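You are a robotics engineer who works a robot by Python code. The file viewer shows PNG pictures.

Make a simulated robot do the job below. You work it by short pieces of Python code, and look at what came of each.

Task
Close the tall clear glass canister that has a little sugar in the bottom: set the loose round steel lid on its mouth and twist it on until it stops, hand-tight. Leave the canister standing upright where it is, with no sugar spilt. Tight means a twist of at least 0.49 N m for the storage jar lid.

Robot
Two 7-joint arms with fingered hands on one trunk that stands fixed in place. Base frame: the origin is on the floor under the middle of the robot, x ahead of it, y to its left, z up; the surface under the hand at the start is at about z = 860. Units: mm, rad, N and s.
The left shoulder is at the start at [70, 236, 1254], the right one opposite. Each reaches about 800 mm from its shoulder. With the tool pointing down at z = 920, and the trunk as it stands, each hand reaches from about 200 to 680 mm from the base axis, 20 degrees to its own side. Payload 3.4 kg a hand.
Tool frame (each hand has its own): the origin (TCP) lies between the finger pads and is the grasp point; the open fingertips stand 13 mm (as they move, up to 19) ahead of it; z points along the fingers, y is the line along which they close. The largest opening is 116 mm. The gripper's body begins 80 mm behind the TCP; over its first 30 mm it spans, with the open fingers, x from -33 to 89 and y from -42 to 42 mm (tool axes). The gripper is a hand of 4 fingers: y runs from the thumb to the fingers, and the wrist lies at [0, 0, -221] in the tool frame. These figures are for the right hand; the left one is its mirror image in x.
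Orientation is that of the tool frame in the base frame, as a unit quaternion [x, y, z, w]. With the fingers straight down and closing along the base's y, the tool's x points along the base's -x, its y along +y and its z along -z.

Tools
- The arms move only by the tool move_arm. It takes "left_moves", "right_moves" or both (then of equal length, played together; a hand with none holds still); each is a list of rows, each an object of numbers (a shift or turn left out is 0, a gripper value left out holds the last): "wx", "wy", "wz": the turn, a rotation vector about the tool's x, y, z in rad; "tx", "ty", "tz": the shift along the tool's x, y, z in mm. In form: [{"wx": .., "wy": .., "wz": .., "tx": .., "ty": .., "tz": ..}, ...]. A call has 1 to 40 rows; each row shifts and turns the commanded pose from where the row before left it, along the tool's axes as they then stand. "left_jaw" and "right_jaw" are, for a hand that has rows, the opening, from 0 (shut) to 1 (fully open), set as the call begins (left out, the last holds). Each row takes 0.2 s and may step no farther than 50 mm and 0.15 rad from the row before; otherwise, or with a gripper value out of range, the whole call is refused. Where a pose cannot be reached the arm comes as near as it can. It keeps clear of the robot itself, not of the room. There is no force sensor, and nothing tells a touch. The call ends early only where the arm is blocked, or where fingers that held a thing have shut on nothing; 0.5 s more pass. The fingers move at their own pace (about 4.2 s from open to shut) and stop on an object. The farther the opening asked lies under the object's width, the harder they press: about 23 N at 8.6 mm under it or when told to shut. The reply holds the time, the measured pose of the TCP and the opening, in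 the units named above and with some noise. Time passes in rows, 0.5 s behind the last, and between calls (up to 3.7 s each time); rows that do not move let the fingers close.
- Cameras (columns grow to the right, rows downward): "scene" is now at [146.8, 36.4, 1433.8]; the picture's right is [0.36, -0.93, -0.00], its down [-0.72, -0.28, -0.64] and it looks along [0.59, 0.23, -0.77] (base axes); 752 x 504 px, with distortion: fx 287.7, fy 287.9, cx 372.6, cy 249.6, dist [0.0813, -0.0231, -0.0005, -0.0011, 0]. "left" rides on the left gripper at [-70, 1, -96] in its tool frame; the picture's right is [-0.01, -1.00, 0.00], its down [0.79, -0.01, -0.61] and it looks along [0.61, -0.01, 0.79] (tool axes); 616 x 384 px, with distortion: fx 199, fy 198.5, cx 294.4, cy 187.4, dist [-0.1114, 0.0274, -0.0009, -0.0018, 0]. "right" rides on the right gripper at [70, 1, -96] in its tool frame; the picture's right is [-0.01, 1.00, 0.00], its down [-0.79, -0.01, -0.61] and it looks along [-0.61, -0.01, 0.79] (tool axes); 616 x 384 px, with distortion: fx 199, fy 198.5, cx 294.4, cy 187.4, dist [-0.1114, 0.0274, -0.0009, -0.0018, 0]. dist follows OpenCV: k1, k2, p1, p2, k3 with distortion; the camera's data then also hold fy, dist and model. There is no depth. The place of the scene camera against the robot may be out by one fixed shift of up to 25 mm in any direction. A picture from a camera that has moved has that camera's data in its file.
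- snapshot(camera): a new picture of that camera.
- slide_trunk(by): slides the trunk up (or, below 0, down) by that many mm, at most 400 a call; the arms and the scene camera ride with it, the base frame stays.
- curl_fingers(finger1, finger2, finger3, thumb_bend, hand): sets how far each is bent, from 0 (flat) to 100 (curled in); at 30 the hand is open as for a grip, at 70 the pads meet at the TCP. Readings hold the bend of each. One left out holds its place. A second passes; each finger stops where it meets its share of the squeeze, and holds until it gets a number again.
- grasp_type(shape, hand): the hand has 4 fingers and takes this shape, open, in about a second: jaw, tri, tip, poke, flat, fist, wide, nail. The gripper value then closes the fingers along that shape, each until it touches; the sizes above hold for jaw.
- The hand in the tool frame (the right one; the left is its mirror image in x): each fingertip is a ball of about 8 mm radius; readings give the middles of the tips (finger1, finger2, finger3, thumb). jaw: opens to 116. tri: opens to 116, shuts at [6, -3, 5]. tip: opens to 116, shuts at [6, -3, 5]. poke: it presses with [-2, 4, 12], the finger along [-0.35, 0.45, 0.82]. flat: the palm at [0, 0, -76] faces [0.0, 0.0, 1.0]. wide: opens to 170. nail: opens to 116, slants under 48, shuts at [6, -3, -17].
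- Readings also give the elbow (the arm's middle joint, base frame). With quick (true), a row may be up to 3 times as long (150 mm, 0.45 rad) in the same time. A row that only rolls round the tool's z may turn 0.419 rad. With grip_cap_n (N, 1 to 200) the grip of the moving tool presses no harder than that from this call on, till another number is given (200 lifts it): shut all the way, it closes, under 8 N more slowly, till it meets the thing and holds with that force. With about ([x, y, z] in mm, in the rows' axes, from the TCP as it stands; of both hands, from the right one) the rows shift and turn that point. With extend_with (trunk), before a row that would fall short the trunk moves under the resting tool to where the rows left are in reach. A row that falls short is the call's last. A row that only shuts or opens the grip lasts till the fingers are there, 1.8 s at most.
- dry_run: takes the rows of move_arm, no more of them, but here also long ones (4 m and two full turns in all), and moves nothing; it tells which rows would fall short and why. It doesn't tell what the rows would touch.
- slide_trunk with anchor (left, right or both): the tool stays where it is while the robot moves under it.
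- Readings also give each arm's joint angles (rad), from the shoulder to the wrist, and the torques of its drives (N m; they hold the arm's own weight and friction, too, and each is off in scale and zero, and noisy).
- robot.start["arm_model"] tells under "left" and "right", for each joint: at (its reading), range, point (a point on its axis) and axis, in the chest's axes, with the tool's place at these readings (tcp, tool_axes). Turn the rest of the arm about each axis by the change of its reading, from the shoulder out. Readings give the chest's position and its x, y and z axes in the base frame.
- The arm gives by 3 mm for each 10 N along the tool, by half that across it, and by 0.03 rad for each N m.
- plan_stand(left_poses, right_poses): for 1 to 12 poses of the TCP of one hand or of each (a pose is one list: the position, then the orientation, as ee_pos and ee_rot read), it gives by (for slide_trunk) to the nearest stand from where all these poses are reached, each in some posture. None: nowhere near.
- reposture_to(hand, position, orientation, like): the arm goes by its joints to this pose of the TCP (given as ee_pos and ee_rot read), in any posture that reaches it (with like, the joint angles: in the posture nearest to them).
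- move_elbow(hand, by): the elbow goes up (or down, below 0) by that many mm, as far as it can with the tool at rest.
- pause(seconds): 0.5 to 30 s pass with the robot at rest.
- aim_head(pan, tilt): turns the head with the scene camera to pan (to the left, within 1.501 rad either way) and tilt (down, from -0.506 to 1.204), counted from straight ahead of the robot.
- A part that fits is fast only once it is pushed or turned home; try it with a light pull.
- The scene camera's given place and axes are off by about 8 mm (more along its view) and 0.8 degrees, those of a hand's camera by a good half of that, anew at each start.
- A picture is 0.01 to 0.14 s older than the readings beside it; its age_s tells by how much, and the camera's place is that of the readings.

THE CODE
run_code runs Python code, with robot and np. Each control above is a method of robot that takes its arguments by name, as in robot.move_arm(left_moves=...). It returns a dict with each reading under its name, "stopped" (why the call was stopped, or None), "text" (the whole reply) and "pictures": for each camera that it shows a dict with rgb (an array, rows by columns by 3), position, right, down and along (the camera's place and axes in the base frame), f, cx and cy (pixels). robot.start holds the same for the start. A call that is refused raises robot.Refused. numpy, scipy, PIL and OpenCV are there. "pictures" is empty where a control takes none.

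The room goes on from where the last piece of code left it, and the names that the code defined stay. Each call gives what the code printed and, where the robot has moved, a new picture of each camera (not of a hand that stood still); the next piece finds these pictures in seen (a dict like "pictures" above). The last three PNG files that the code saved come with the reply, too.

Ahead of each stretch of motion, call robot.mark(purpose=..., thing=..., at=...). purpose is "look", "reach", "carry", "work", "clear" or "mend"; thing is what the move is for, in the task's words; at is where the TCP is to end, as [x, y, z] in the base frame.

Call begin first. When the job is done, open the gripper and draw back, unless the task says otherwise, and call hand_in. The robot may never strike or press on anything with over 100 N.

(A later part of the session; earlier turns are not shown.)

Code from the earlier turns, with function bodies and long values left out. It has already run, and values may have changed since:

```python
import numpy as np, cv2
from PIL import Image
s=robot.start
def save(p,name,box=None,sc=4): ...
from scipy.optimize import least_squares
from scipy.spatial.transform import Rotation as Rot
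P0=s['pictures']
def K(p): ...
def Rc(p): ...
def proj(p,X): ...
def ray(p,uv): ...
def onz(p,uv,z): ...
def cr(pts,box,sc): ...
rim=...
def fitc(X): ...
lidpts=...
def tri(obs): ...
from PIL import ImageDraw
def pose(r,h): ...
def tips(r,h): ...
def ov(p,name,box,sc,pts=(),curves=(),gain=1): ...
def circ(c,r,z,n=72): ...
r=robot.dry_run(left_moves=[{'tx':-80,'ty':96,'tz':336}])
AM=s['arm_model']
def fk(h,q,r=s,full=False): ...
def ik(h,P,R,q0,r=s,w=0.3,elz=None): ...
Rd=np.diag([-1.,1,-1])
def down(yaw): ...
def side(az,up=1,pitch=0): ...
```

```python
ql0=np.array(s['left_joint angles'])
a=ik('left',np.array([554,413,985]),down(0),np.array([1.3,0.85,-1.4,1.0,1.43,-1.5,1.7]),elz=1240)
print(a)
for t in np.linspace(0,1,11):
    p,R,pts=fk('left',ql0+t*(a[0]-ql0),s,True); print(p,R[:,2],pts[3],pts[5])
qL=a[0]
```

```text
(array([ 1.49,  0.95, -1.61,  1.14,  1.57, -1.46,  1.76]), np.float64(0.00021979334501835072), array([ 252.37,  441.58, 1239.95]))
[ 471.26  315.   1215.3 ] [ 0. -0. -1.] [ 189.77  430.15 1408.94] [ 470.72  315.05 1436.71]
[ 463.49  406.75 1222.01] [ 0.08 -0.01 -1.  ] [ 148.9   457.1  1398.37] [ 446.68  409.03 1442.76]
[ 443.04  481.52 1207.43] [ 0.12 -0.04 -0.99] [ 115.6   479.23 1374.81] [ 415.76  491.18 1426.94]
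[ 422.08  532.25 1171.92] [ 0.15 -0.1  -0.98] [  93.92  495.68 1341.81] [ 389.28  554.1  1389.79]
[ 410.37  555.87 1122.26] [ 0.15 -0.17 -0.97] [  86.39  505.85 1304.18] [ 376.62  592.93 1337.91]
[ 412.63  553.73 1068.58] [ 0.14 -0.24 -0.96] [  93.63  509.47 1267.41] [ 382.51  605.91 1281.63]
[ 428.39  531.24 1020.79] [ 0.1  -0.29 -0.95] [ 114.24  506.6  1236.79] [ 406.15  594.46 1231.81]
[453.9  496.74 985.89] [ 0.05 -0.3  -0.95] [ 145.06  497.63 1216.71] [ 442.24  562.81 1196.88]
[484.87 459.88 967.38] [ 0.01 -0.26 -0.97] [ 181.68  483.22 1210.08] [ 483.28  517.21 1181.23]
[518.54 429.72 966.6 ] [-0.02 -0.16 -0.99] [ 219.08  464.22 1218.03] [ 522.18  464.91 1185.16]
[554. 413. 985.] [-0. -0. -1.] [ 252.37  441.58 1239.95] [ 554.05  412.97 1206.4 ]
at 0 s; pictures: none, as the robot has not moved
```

```python
robot.mark(purpose='reach',thing='round steel lid',at=[554,413,876])
r=robot.reposture_to(hand='left',position=[554,413,985],orientation=[0,1,0,0],like=[float(x) for x in qL])
print(r['text']); r1=r
```

```text
time: 4.1
left_ee_pos: [554.6, 413.9, 985.6]
left_ee_rot: [0.001, 1.0, -0.002, 0.0]
left_finger_gap: 115.8
left_shape: jaw
left_bend: [30.0, 30.0, 30.0, 30.0]
left_fingertips: [[-18.6, 66.0, 5.2], [19.2, 65.7, 4.9], [19.1, -65.7, 5.0], [-18.7, -65.5, 5.0]]
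left_joint angles: [1.436, 0.967, -1.508, 1.166, 1.52, -1.491, 1.77]
left_joint torques: [11.73, 0.53, 5.03, -0.42, -0.03, 0.09, -0.03]
left_elbow: [246.7, 445.9, 1232.9]
right_ee_pos: [494.6, -119.0, 1252.9]
right_ee_rot: [0.0, 1.0, -0.001, -0.001]
right_finger_gap: 115.8
right_shape: jaw
right_bend: [30.0, 30.0, 30.0, 30.0]
right_fingertips: [[18.7, 65.6, 5.3], [-18.9, 65.2, 4.7], [-18.8, -66.6, 5.2], [19.8, -65.5, 5.7]]
right_joint angles: [2.204, 0.45, -1.792, 1.335, -1.037, 1.768, 2.447]
right_joint torques: [12.16, 0.19, 4.67, -2.51, 0.1, -0.13, -0.01]
right_elbow: [281.9, -330.3, 1405.5]
trunk travel left (down, up): [-761.0, 179.0]
chest position: [3.4, 1.1, 1254.2]
chest axes: [[1.0, 0.0, -0.0031], [0.0, 1.0, -0.001], [0.0031, 0.001, 1.0]]
head pan, tilt: [0.365, 0.88]
at 4 s; pictures: scene, left
```

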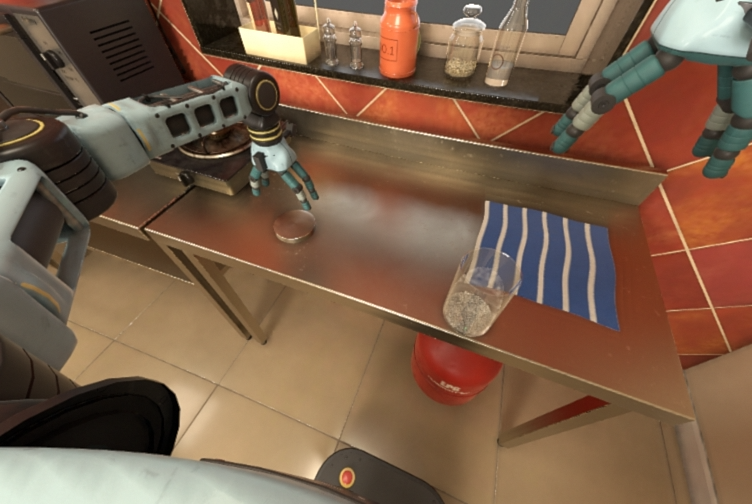

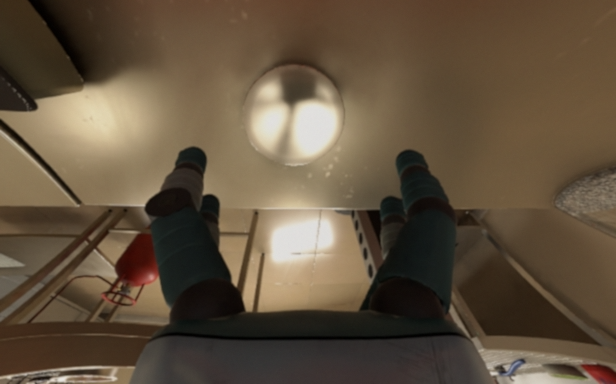

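```python
P1=dict(seen)
print({k:(v['position'],v['along']) for k,v in P1.items()})
ov(P1['left'],'a.png',(230,50,360,180),8,[[554,413,880]],[circ((554,413),53.4,880)])
ov(P1['scene'],'b.png',(235,160,335,250),10,tips(r1,'left'),gain=1.3)
ov(P0['right'],'c.png',(150,130,450,250),5,tips(s,'right'),gain=1.5)
```

```text
{'scene': (array([ 147.1,   36.9, 1434.5]), array([ 0.59,  0.23, -0.77])), 'right': (array([ 424. , -116.9, 1350.5]), array([ 0.6 , -0.01, -0.8 ])), 'left': (array([ 623.2,  414.9, 1081.3]), array([-0.61, -0.01, -0.8 ]))}
at 4 s; pictures: a.png, b.png, c.png
```

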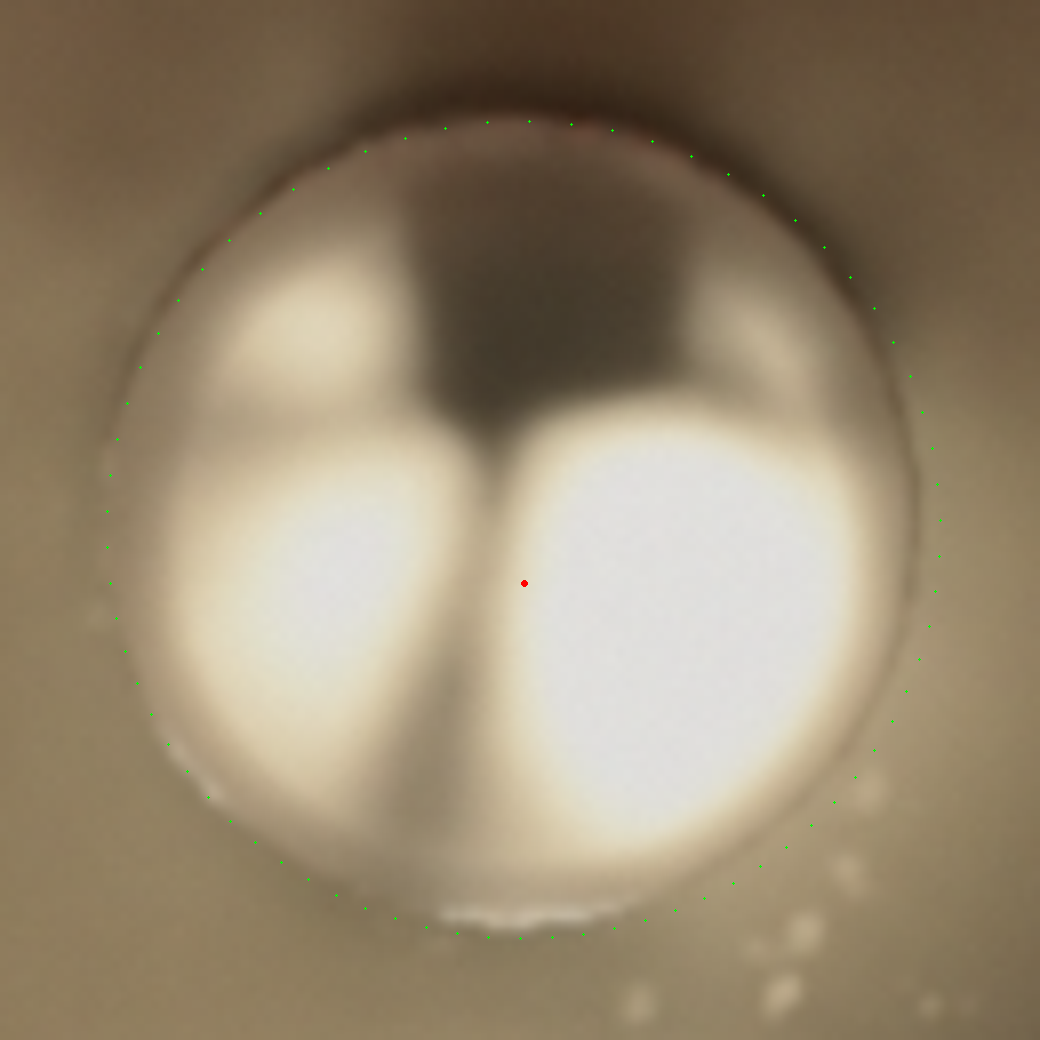

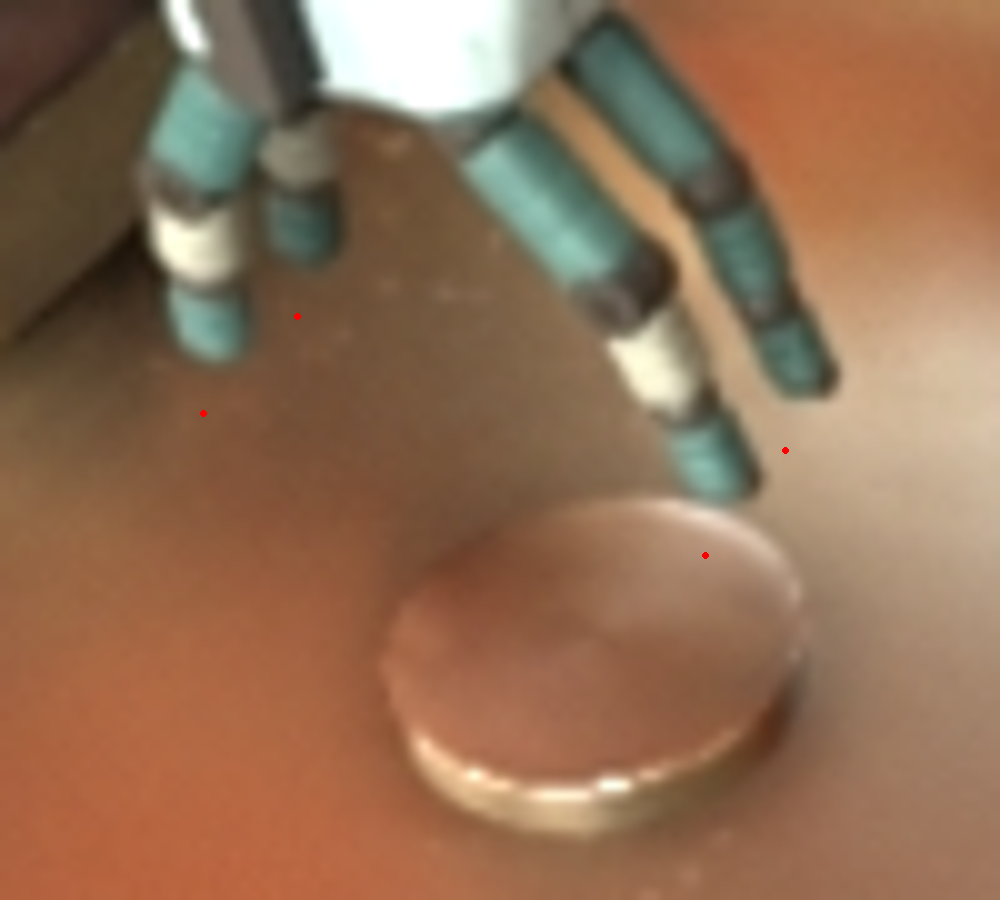

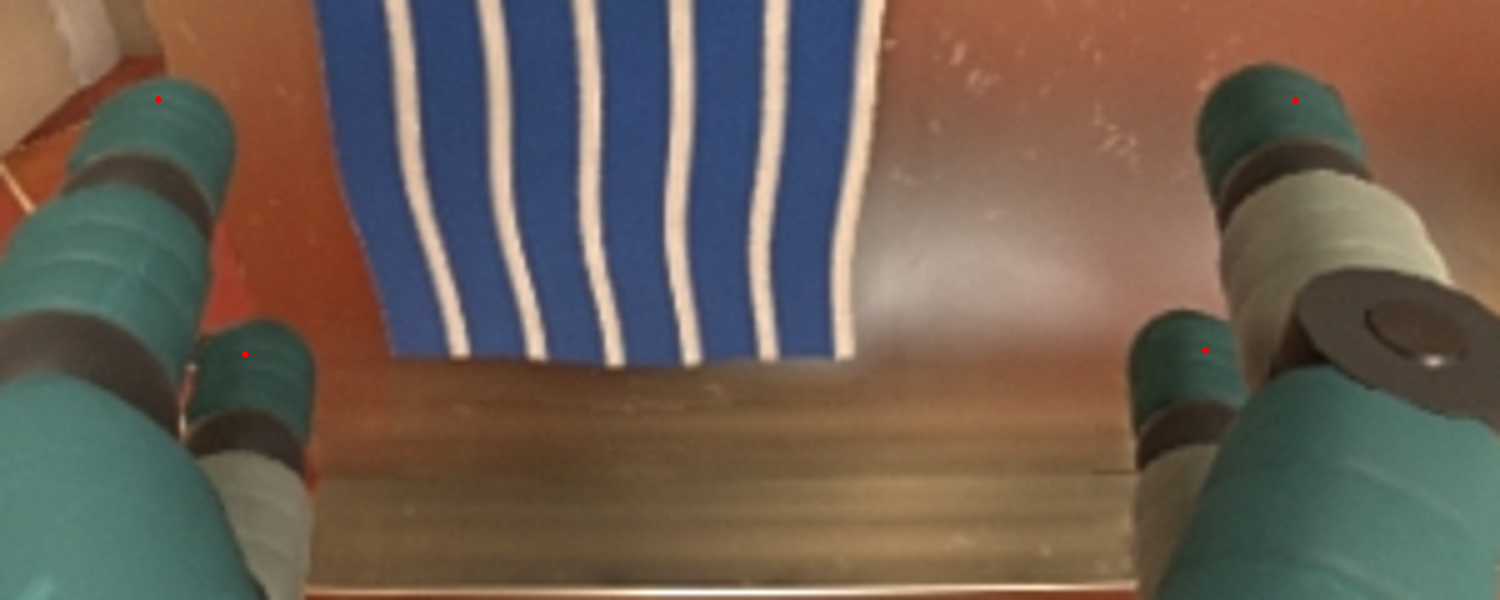

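```python
def corr(p,c):
    q=dict(p); R=Rc(p); q['position']=p['position']+c[:3]@R
    R2=Rot.from_rotvec(c[3:6]/1000).as_matrix()@R
    q['right'],q['down'],q['along']=R2; return q
lid1=cr([(510,115),(400,133),(290,190),(200,268),(135,370),(104,500),(112,620),(160,735),(215,800),(440,922),(520,931),(620,915),(740,850),(830,765),(890,650),(915,520),(895,380),(820,255),(720,175),(610,128)],(230,50),8)
silL={0:[(283,150),(265,105),(215,85)],3:[(1230,160),(1250,115),(1298,98)],1:[(347,375),(332,335),(296,320)],2:[(1153,385),(1170,345),(1210,332)]}
silR={3:[(236,140),(218,95),(170,78)],0:[(1197,130),(1218,82),(1265,63)],2:[(315,375),(298,335),(260,320)],1:[(1129,365),(1146,325),(1185,310)]}
def nomcam(h):
    sg=1 if h=='right' else -1; p=dict(P0[h]); 
    # camera in the tool frame
    p['position']=np.array([70*sg,1,-96.]); _,R=pose(s,h)
    for k in ('right','down','along'): p[k]=P0[h][k]@R
    return p
def nomtips(h,dy=0,dz=0):
    sg=1 if h=='right' else -1; y=65.9+dy; z=5+dz
    return np.array([[19*sg,y,z],[-19*sg,y,z],[-19*sg,-y,z],[19*sg,-y,z]])
scn=[(P0['scene'],s,'left',cr([(368,388),(243,478),(885,625),(985,525)],(200,60),8)),
(P0['scene'],s,'right',cr([(150,338),(148,235),(1005,355),(1075,480)],(535,90),6)),
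(P1['scene'],r1,'left',cr([(305,235),(212,328),(722,470),(803,367)],(235,160),10))]
def cres(p,uv,c):
    X=onz(p,uv,c[2]); a=np.arctan2(X[:,1]-c[1],X[:,0]-c[0])
    Y=np.c_[c[0]+c[3]*np.cos(a),c[1]+c[3]*np.sin(a),np.full(len(a),c[2])]
    T=np.c_[-np.sin(a),np.cos(a),0*a]; u=proj(p,Y); t=proj(p,Y+T)-u; t/=np.linalg.norm(t,axis=1)[:,None]
    d=uv-u; return d[:,0]*t[:,1]-d[:,1]*t[:,0]
# points on the table (2x pictures)
tp=[{'scene':(1239,659),'right':(414,215)},{'scene':(1215,454),'right':(457,402)},{'scene':(971,401),'right':(641,403)}]
edge={'scene':[(400,491),(600,560),(800,629),(1100,738),(1300,809)],'right':[(400,93),(520,88),(800,90),(950,96),(1100,92)],'left':[(300,229),(450,226),(800,231),(1100,246)]}
idx={'scene':0,'left':6,'right':12}
def ba(x,extra=None):
    C={k:x[i:i+6] for k,i in idx.items()}; lid=x[18:22]; jar=x[22:26]; dy,dz,rho,tz,ex,es=x[26:32]
    e=[C['scene'][:3]/15,C['scene'][3:]/10,C['left'][:3]/3,C['left'][3:]/6,C['right'][:3]/3,C['right'][3:]/6,[dy/1.5,dz/3,(rho-8)/1,(tz-860)/4]]
    for k in idx:
        p=corr(P0[k],C[k]); e+= [cres(p,lidpts[k],lid)/1.0,cres(p,rim[k],jar)/1.5]
        X=onz(p,cr(edge[k],(0,0),2),tz); e.append((X[:,0]-ex-es*X[:,1]/1000)/4)
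    e.append(cres(corr(P1['left'],C['left']),lid1,lid)/1.0)
    for h,sil in (('left',silL),('right',silR)):
        p=corr(nomcam(h),C[h]); T=nomtips(h,dy,dz)
        for i,uv in sil.items():
            d=ray(p,cr(uv,(150,130),5)); e.append((np.linalg.norm(np.cross(d,T[i]-p['position']),axis=1)-rho)/0.7)
    for p,rr,h,uv in scn:
        P,R=pose(rr,h); e.append((proj(corr(p,C['scene']),P+nomtips(h,dy,dz)@R.T)-uv).ravel()/1.5)
    for t in tp:
        X=[onz(corr(P0[k],C[k]),cr([uv],(0,0),2),tz+2)[0] for k,uv in t.items()]; e.append((X[0]-X[1])[:2]/3)
    return np.concatenate([np.ravel(a) for a in e])
x0=np.r_[np.zeros(18),554,413,880,53,468,-53,1025,48.5,0,0,8,860,418,0]
o=least_squares(ba,x0); sd=np.sqrt(np.diag(np.linalg.inv(o.jac.T@o.jac)))
for n,a,b in (('scene',0,6),('left',6,12),('right',12,18),('lid',18,22),('jar',22,26),('misc',26,32)): print(n,o.x[a:b],sd[a:b])
print(np.std(o.fun)); XB=o.x; CC={k:XB[i:i+6] for k,i in idx.items()}
L=XB[18:22];J=XB[22:26];tz=XB[29]
ov(corr(P0['scene'],CC['scene']),'a.png',(260,195,330,255),12,[],[circ(L,L[3],L[2]),circ(L,L[3],tz)])
ov(corr(P0['scene'],CC['scene']),'b.png',(420,230,540,350),8,[],[circ(J,J[3],J[2]),circ(J,J[3],tz)])
ov(corr(P0['left'],CC['left']),'c.png',(430,50,600,170),6,[],[circ(J,J[3],J[2]),circ(J,J[3],tz)])
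```

```text
scene [ 0.3  17.31 -4.09  6.24  2.49  1.8 ] [1.97 2.27 1.65 3.77 2.84 2.53]
left [-3.59 -5.16 -4.91  3.68  3.44 -0.  ] [0.51 1.14 1.46 2.71 2.54 2.2 ]
right [ 1.19 -2.69 -3.26 -1.6   4.54 -0.65] [0.46 1.18 1.48 3.69 2.   2.29]
lid [559.45 419.16 874.94  53.96] [0.74 0.5  2.02 0.32]
jar [ 468.64  -52.49 1022.27   48.73] [1.   0.76 1.96 0.41]
misc [  0.02   1.4    7.49 859.98 416.75   2.24] [0.45 1.73 0.47 2.73 1.6  3.73]
0.48275105410688757
at 4 s; pictures: a.png, b.png, c.png
```

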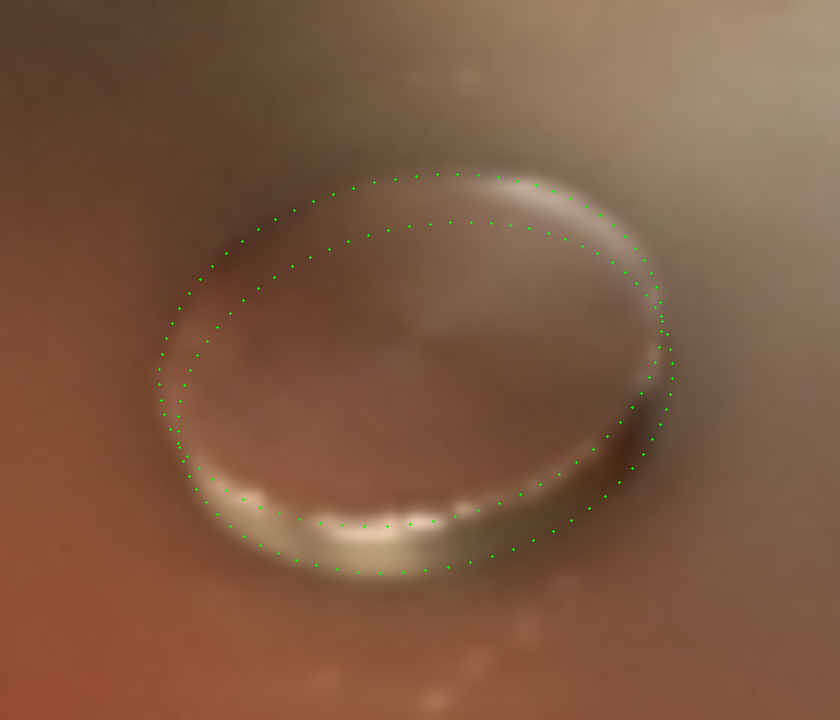

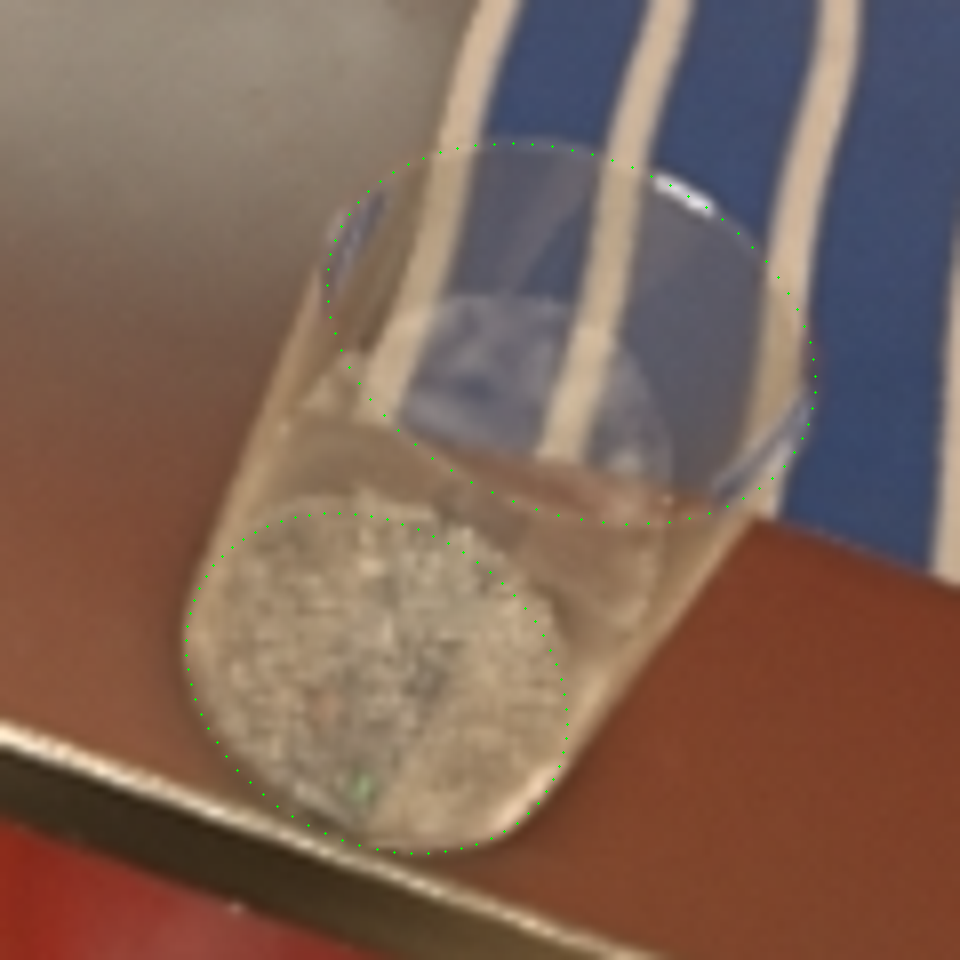

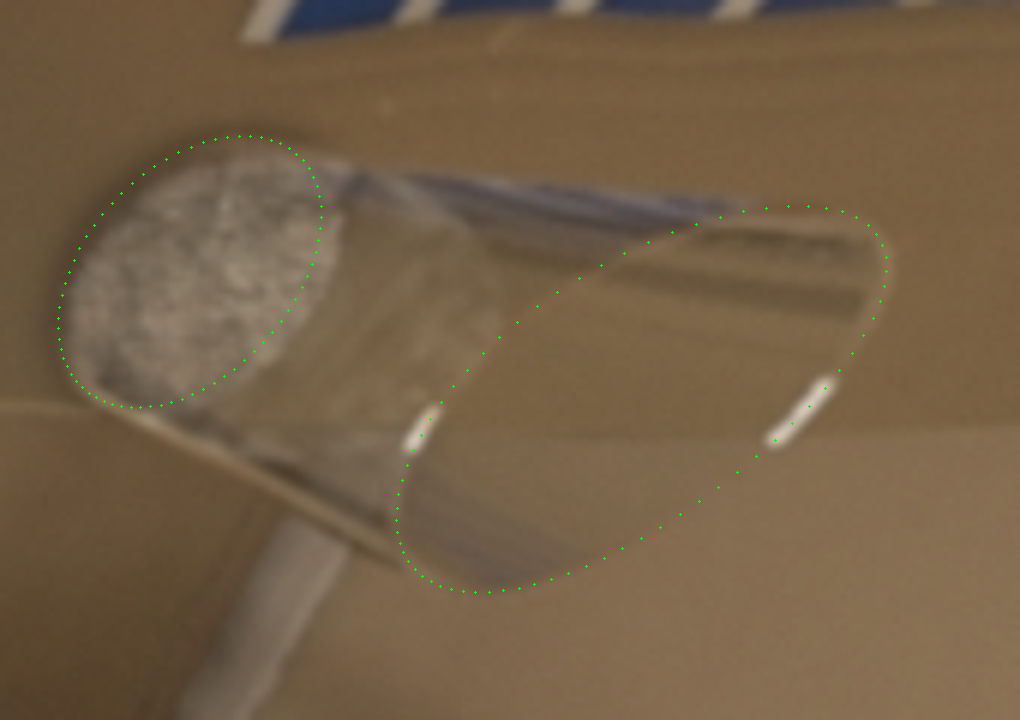

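```python
from scipy.spatial.transform import Slerp
cmd={'left':(np.array([554,413,985.]),down(0)),'right':(np.array([494.3,-118.6,1253.5]),down(0))}
def rows_from(h,poses):
    p,R=cmd[h]; out=[]
    for p2,R2 in poses:
        t=R.T@(p2-p); w=Rot.from_matrix(R.T@R2).as_rotvec()
        out.append(dict(zip(('tx','ty','tz','wx','wy','wz'),map(float,np.r_[t,w])))); p,R=p2,R2
    return out
def ease(t): return 0.5*t+0.5*(3*t*t-2*t**3)
def bez(ps,t):
    ps=[np.array(p,float) for p in ps]
    while len(ps)>1: ps=[a+(b-a)*t for a,b in zip(ps,ps[1:])]
    return ps[0]
def path(h,ctrl,R2,n):
    p,R=cmd[h]; sl=Slerp([0,1],Rot.from_matrix([R,R2]))
    return [(bez([p]+list(ctrl),ease(t)),sl(min(1,ease(t))).as_matrix()) for t in np.arange(1,n+1)/n]
def go(left=None,right=None,dry=False,**kw):
    a={}
    if left is not None: a['left_moves']=rows_from('left',left)
    if right is not None: a['right_moves']=rows_from('right',right)
    if dry: return robot.dry_run(**a)
    r=robot.move_arm(**a,**kw)
    if left is not None: cmd['left']=left[-1]
    if right is not None: cmd['right']=right[-1]
    if r['stopped']: print('STOPPED',r['stopped'])
    return r
az=np.radians(55); RS=side(az); JG=np.array([J[0],J[1],912.])
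pre=JG-RS[:,2]*85
pr=path('right',[[420,-190,1130],pre-RS[:,2]*70+[0,0,15],pre],RS,24)
pl=path('left',[[L[0],L[1],940],[L[0],L[1],900]],down(0),24)
rr=rows_from('right',pr)
print(max(np.linalg.norm([x['wx'],x['wy'],x['wz']]) for x in rr),max(np.linalg.norm([x['tx'],x['ty'],x['tz']]) for x in rr))
hp=np.array([[x,y,z] for x in (-33,33) for y in (-74,0,74) for z in (13,-40)]+[[89,0,-96],[0,0,-221]])
for p,R in pr[::2]:
    X=p+hp@R.T; d=np.hypot(np.maximum(np.hypot(X[:,0]-J[0],X[:,1]-J[1])-50,0),np.maximum(X[:,2]-1022,0)); print(p,round(d.min()),round(X[:,2].min()))
print(go(pl,pr,dry=True)['text']); print(pre+nomtips('right')@RS.T)
```

```text
0.1287992137623944 23.200873100057574
[ 489.15 -123.47 1244.72] 211 1228
[ 476.33 -134.88 1220.86] 188 1196
[ 461.4  -146.75 1189.11] 158 1153
[ 445.91 -157.2  1150.75] 124 1105
[ 431.36 -164.72 1107.97] 93 1053
[ 419.11 -168.38 1063.71] 62 1002
[ 410.17 -167.85 1021.3 ] 50 957
[ 405.16 -163.36  983.91] 33 921
[ 404.14 -155.67  953.94] 40 895
[ 406.59 -145.93  932.59] 47 881
[ 411.44 -135.56  919.6 ] 36 876
[ 417.2  -126.06  913.36] 26 877
every row is in reach
left fingertips at the last pose, as now bent (base frame): [[578.0, 485.0, 895.0], [540.0, 485.0, 895.0], [540.0, 353.0, 895.0], [578.0, 353.0, 895.0]]
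right fingertips at the last pose, as now bent (base frame): [[475.0, -157.0, 932.0], [475.0, -157.0, 894.0], [367.0, -81.0, 894.0], [367.0, -81.0, 932.0]]
[[ 476.74 -155.82  931.  ]
 [ 476.74 -155.82  893.  ]
 [ 368.77  -80.22  893.  ]
 [ 368.77  -80.22  931.  ]]
at 4 s; pictures: scene
```

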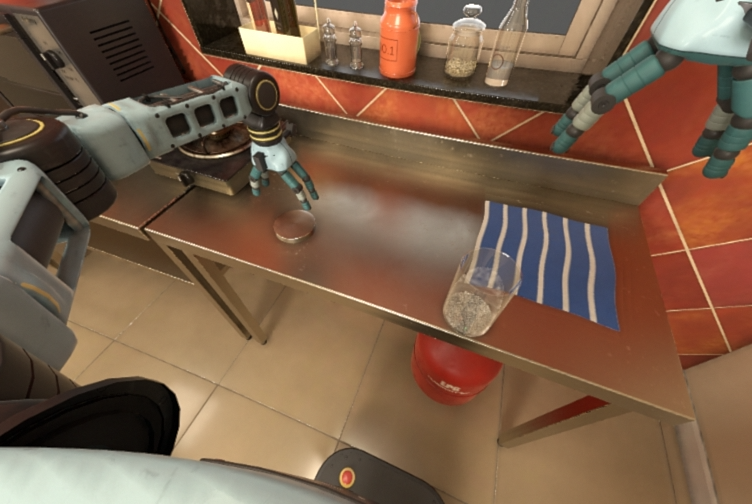

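```python
cmd['right']=(np.array([492.8,-119.5,1254.3]),down(0))
pr=path('right',[[410,-200,1130],pre-RS[:,2]*95+[0,0,20],pre],RS,23)
pl=path('left',[[L[0],L[1],940],[L[0],L[1],900]],down(0),23)
robot.mark(purpose='reach',thing='glass canister (right hand) and steel lid (left hand)',at=[float(v) for v in JG])
r=go(pl,pr,left_jaw=1,right_jaw=1); print(r['text']); r2=r; print(cmd)
```

```text
time: 10.0
left_ee_pos: [558.5, 418.7, 901.7]
left_ee_rot: [0.002, 1.0, -0.002, 0.0]
left_finger_gap: 115.8
left_shape: jaw
left_bend: [30.0, 30.0, 30.0, 30.0]
left_fingertips: [[-18.6, 66.0, 5.2], [19.2, 65.7, 4.9], [19.1, -65.7, 5.0], [-18.7, -65.5, 5.0]]
left_joint angles: [1.299, 0.869, -1.557, 0.99, 1.531, -1.307, 1.695]
left_joint torques: [12.85, 2.13, 4.55, -0.37, -0.02, 0.01, -0.08]
left_elbow: [260.9, 426.5, 1202.0]
right_ee_pos: [419.9, -122.7, 911.1]
right_ee_rot: [0.628, 0.327, 0.626, -0.326]
right_finger_gap: 115.8
right_shape: jaw
right_bend: [30.0, 30.0, 30.0, 30.0]
right_fingertips: [[18.7, 65.6, 5.3], [-18.9, 65.2, 4.7], [-18.8, -66.6, 5.2], [19.8, -65.5, 5.7]]
right_joint angles: [0.752, 1.093, -1.794, 1.759, 0.934, 0.785, 1.496]
right_joint torques: [5.79, 4.61, 3.21, 3.35, 0.05, 0.72, -0.07]
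right_elbow: [168.1, -467.0, 1139.5]
left joints allow a turn about the tool's z of: [4.538, -1.222]
right joints allow a turn about the tool's z of: [1.571, -5.934]
trunk travel left (down, up): [-761.0, 179.0]
chest position: [2.5, -0.2, 1254.9]
chest axes: [[1.0, 0.0, -0.0025], [0.0, 1.0, -0.0002], [0.0025, 0.0002, 1.0]]
head pan, tilt: [0.365, 0.88]
{'left': (array([559.45, 419.16, 900.  ]), array([[-1.,  0.,  0.],
       [ 0.,  1.,  0.],
       [ 0.,  0., -1.]])), 'right': (array([ 419.89, -122.12,  912.  ]), array([[-0.  ,  0.82,  0.57],
       [ 0.  , -0.57,  0.82],
       [ 1.  ,  0.  , -0.  ]]))}
at 10 s; pictures: scene, right, left
```

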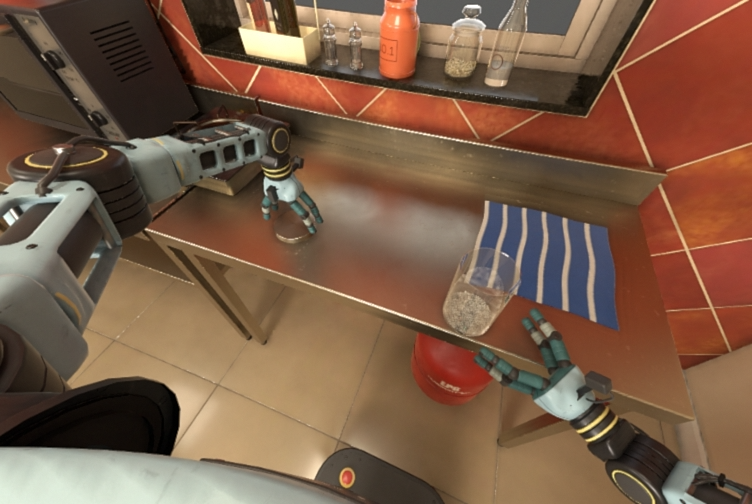

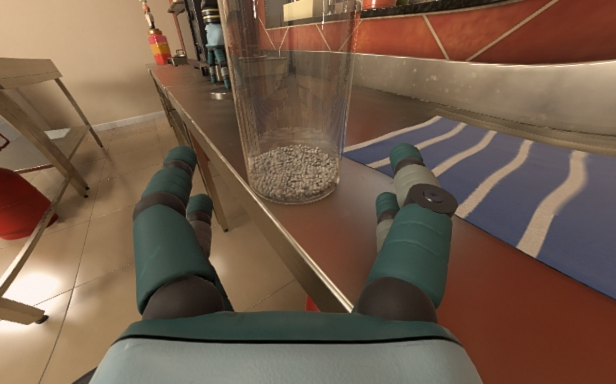

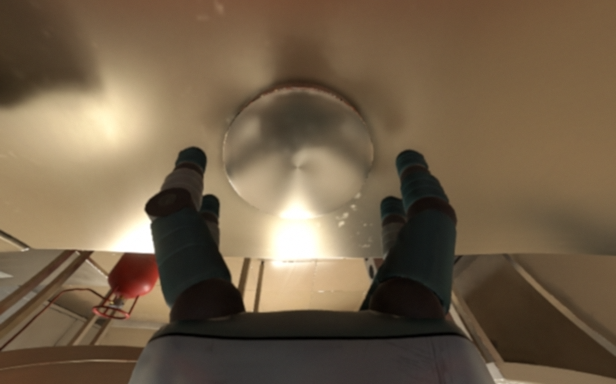

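```python
P2=dict(seen)
ov(corr(P2['left'],CC['left']),'a.png',(210,70,390,230),6,[[L[0],L[1],L[2]+1]],[circ(L,L[3],L[2])])
ov(corr(P2['right'],CC['right']),'b.png',(195,0,385,220),5,[],[circ(J,50,z) for z in (860,900,940,980)])
ov(corr(P2['scene'],CC['scene']),'c.png',(430,235,590,400),6,tips(r2,'right'),[])
```

```text
at 10 s; pictures: a.png, b.png, c.png
```

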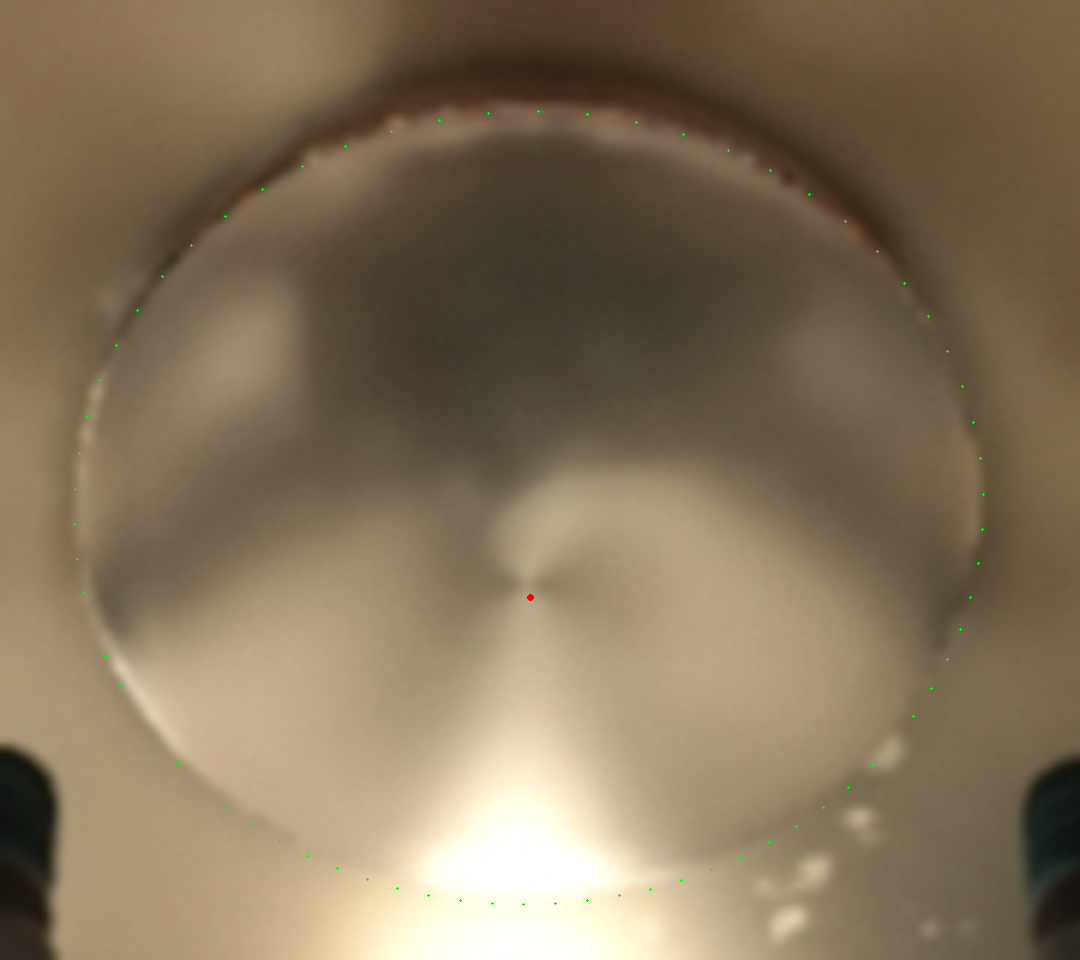

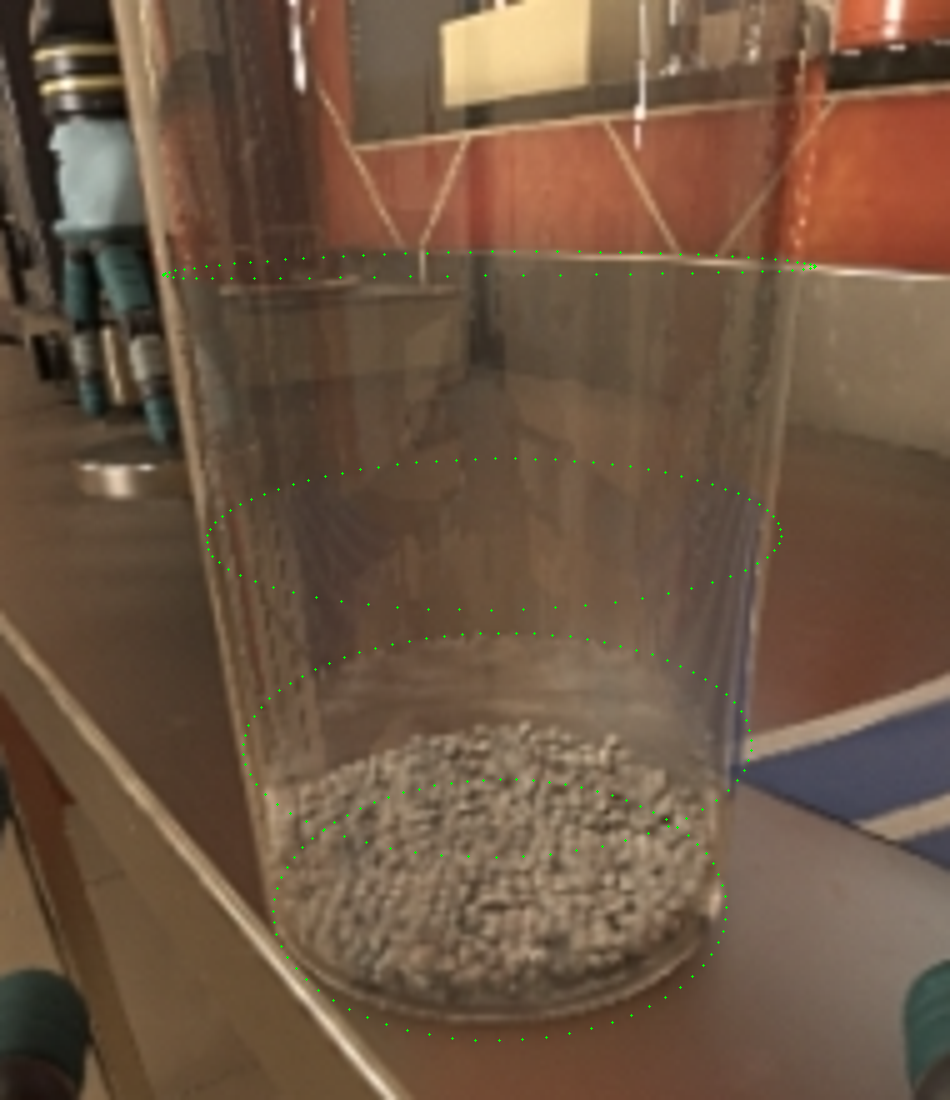

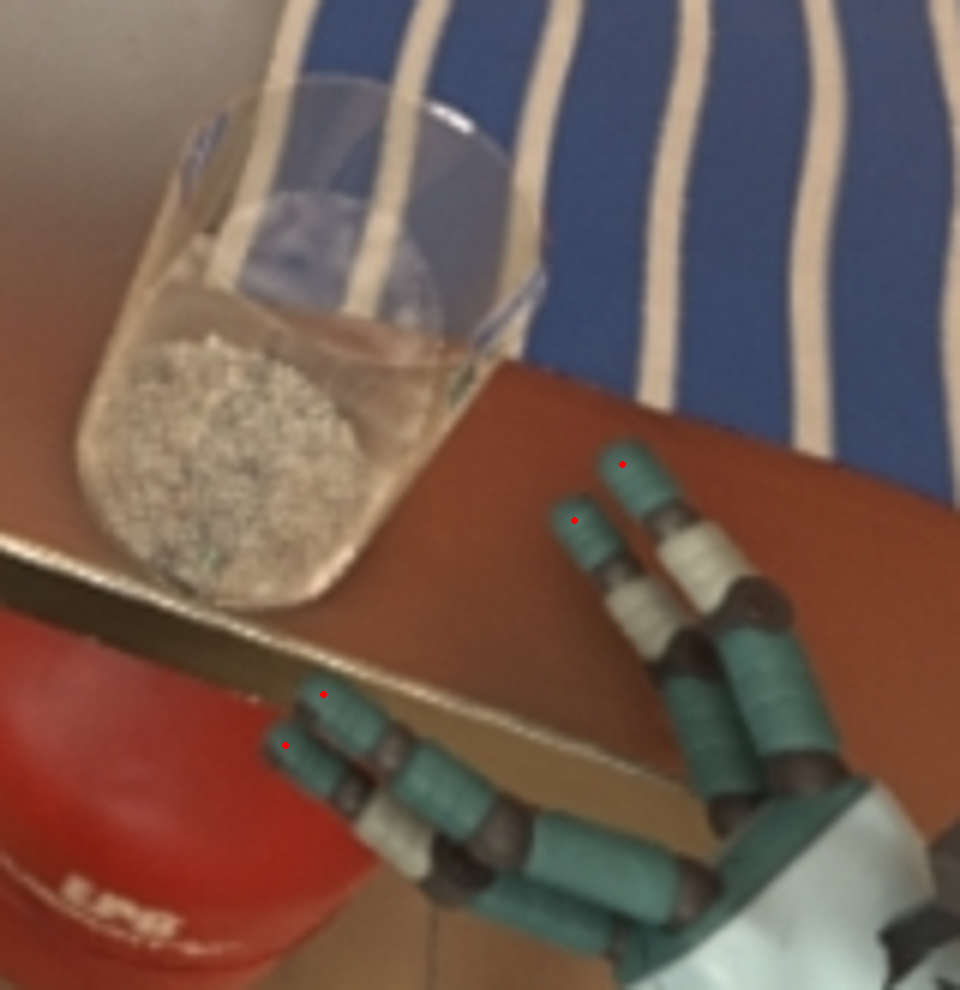

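```python
JG=np.array([J[0],J[1],912.])-RS[:,1]*0.8-RS[:,2]*3
robot.mark(purpose='reach',thing='steel lid (left hand) and glass canister (right hand)',at=[560.3,419.3,876.3])
r=go(path('left',[[560.3,419.3,876.3]],down(0),6),path('right',[JG],RS,6))
def brief(r,hs=('left','right')):
    print('t',r['time'],r['stopped'])
    for h in hs: print(h,r[h+'_ee_pos'],r[h+'_ee_rot'],'gap',r[h+'_finger_gap'],r[h+'_fingertips'],'\n   q',r[h+'_joint angles'],'tau',r[h+'_joint torques'])
brief(r); r3=r
if not r['stopped'] and abs(r['left_ee_pos'][2]-876.3)<3:
    r=robot.move_arm(left_moves=[{}],right_moves=[{}],left_jaw=0.74,right_jaw=0.74); brief(r); r4=r
```

```text
t 11.6 None
left [559.2, 418.9, 876.2] [0.002, 1.0, -0.002, 0.0] gap 115.8 [[-18.6, 66.0, 5.2], [19.2, 65.7, 4.9], [19.1, -65.7, 5.0], [-18.7, -65.5, 5.0]] 
   q [1.25, 0.827, -1.552, 0.92, 1.531, -1.262, 1.665] tau [12.5, 2.27, 3.92, -0.76, -0.03, 0.11, -0.06]
right [465.7, -53.8, 913.4] [0.627, 0.328, 0.627, -0.327] gap 115.8 [[18.7, 65.6, 5.3], [-18.9, 65.2, 4.7], [-18.8, -66.6, 5.2], [19.8, -65.5, 5.7]] 
   q [0.759, 0.874, -1.695, 1.656, 1.031, 0.644, 1.438] tau [7.8, 2.61, 4.48, 3.58, 0.06, 0.67, -0.04]
t 12.6 None
left [559.3, 418.6, 876.4] [0.002, 1.0, -0.002, 0.0] gap 102.1 [[-18.5, 56.2, 6.8], [18.6, 56.3, 5.9], [19.3, -55.8, 5.7], [-20.2, -56.7, 4.7]] 
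   q [1.25, 0.827, -1.552, 0.918, 1.531, -1.262, 1.665] tau [12.91, 2.07, 4.22, -0.44, -0.03, -0.08, -0.1]
right [465.7, -54.0, 913.4] [0.628, 0.328, 0.626, -0.326] gap 97.6 [[19.3, 55.0, 6.0], [-19.3, 55.2, 6.4], [-19.3, -54.7, 5.8], [19.4, -54.9, 5.0]] 
   q [0.759, 0.874, -1.695, 1.658, 1.033, 0.642, 1.438] tau [7.59, 3.26, 4.05, 3.85, 0.0, 0.63, 0.0]
at 13 s; pictures: scene, right, left
```

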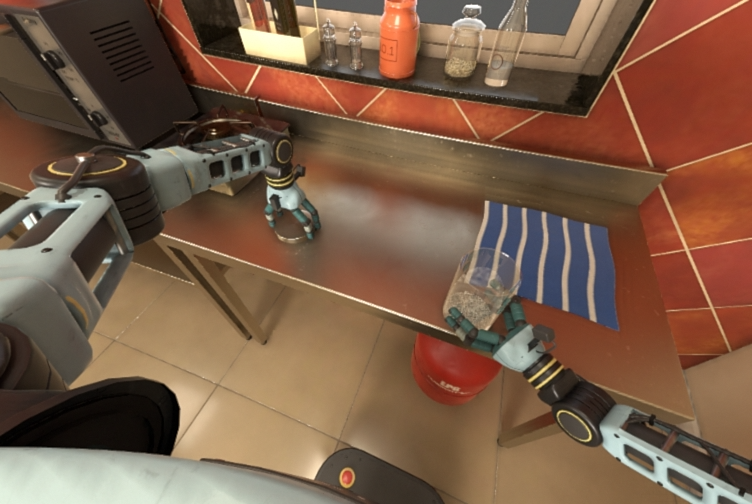

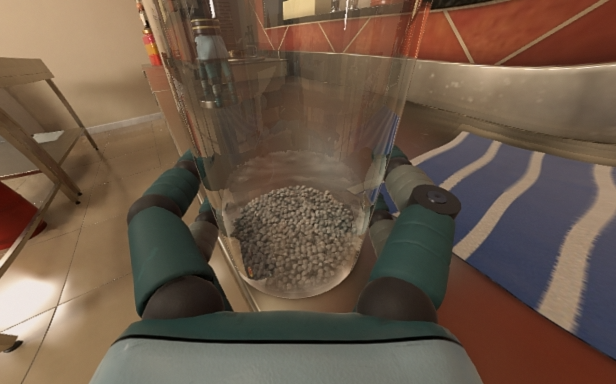

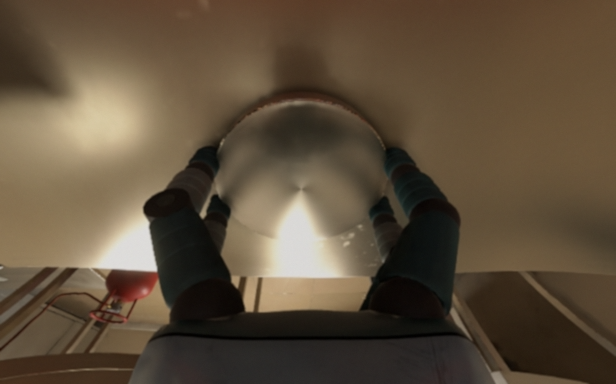

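```python
P4=dict(seen)
rs=robot.snapshot(camera='left'); print(rs.keys()); brief(rs) if 'left_ee_pos' in rs else print(rs['text'])
ov(corr(P4['left'],CC['left']),'a.png',(190,70,410,260),5,[[559.3,418.7,L[2]+1]],[circ((559.3,418.7),L[3],L[2])])
ov(corr(P4['right'],CC['right']),'b.png',(120,0,470,310),3,[],[circ(J,50,z) for z in (860,900,940,980)])
ov(corr(P4['scene'],CC['scene']),'c.png',(420,230,540,350),8,[],[circ(J,J[3],J[2]),circ(J,J[3],tz)])
```

```text
dict_keys(['stopped', 'text', 'taken', 'pictures'])
taken
at 13 s; pictures: a.png, b.png, c.png
```

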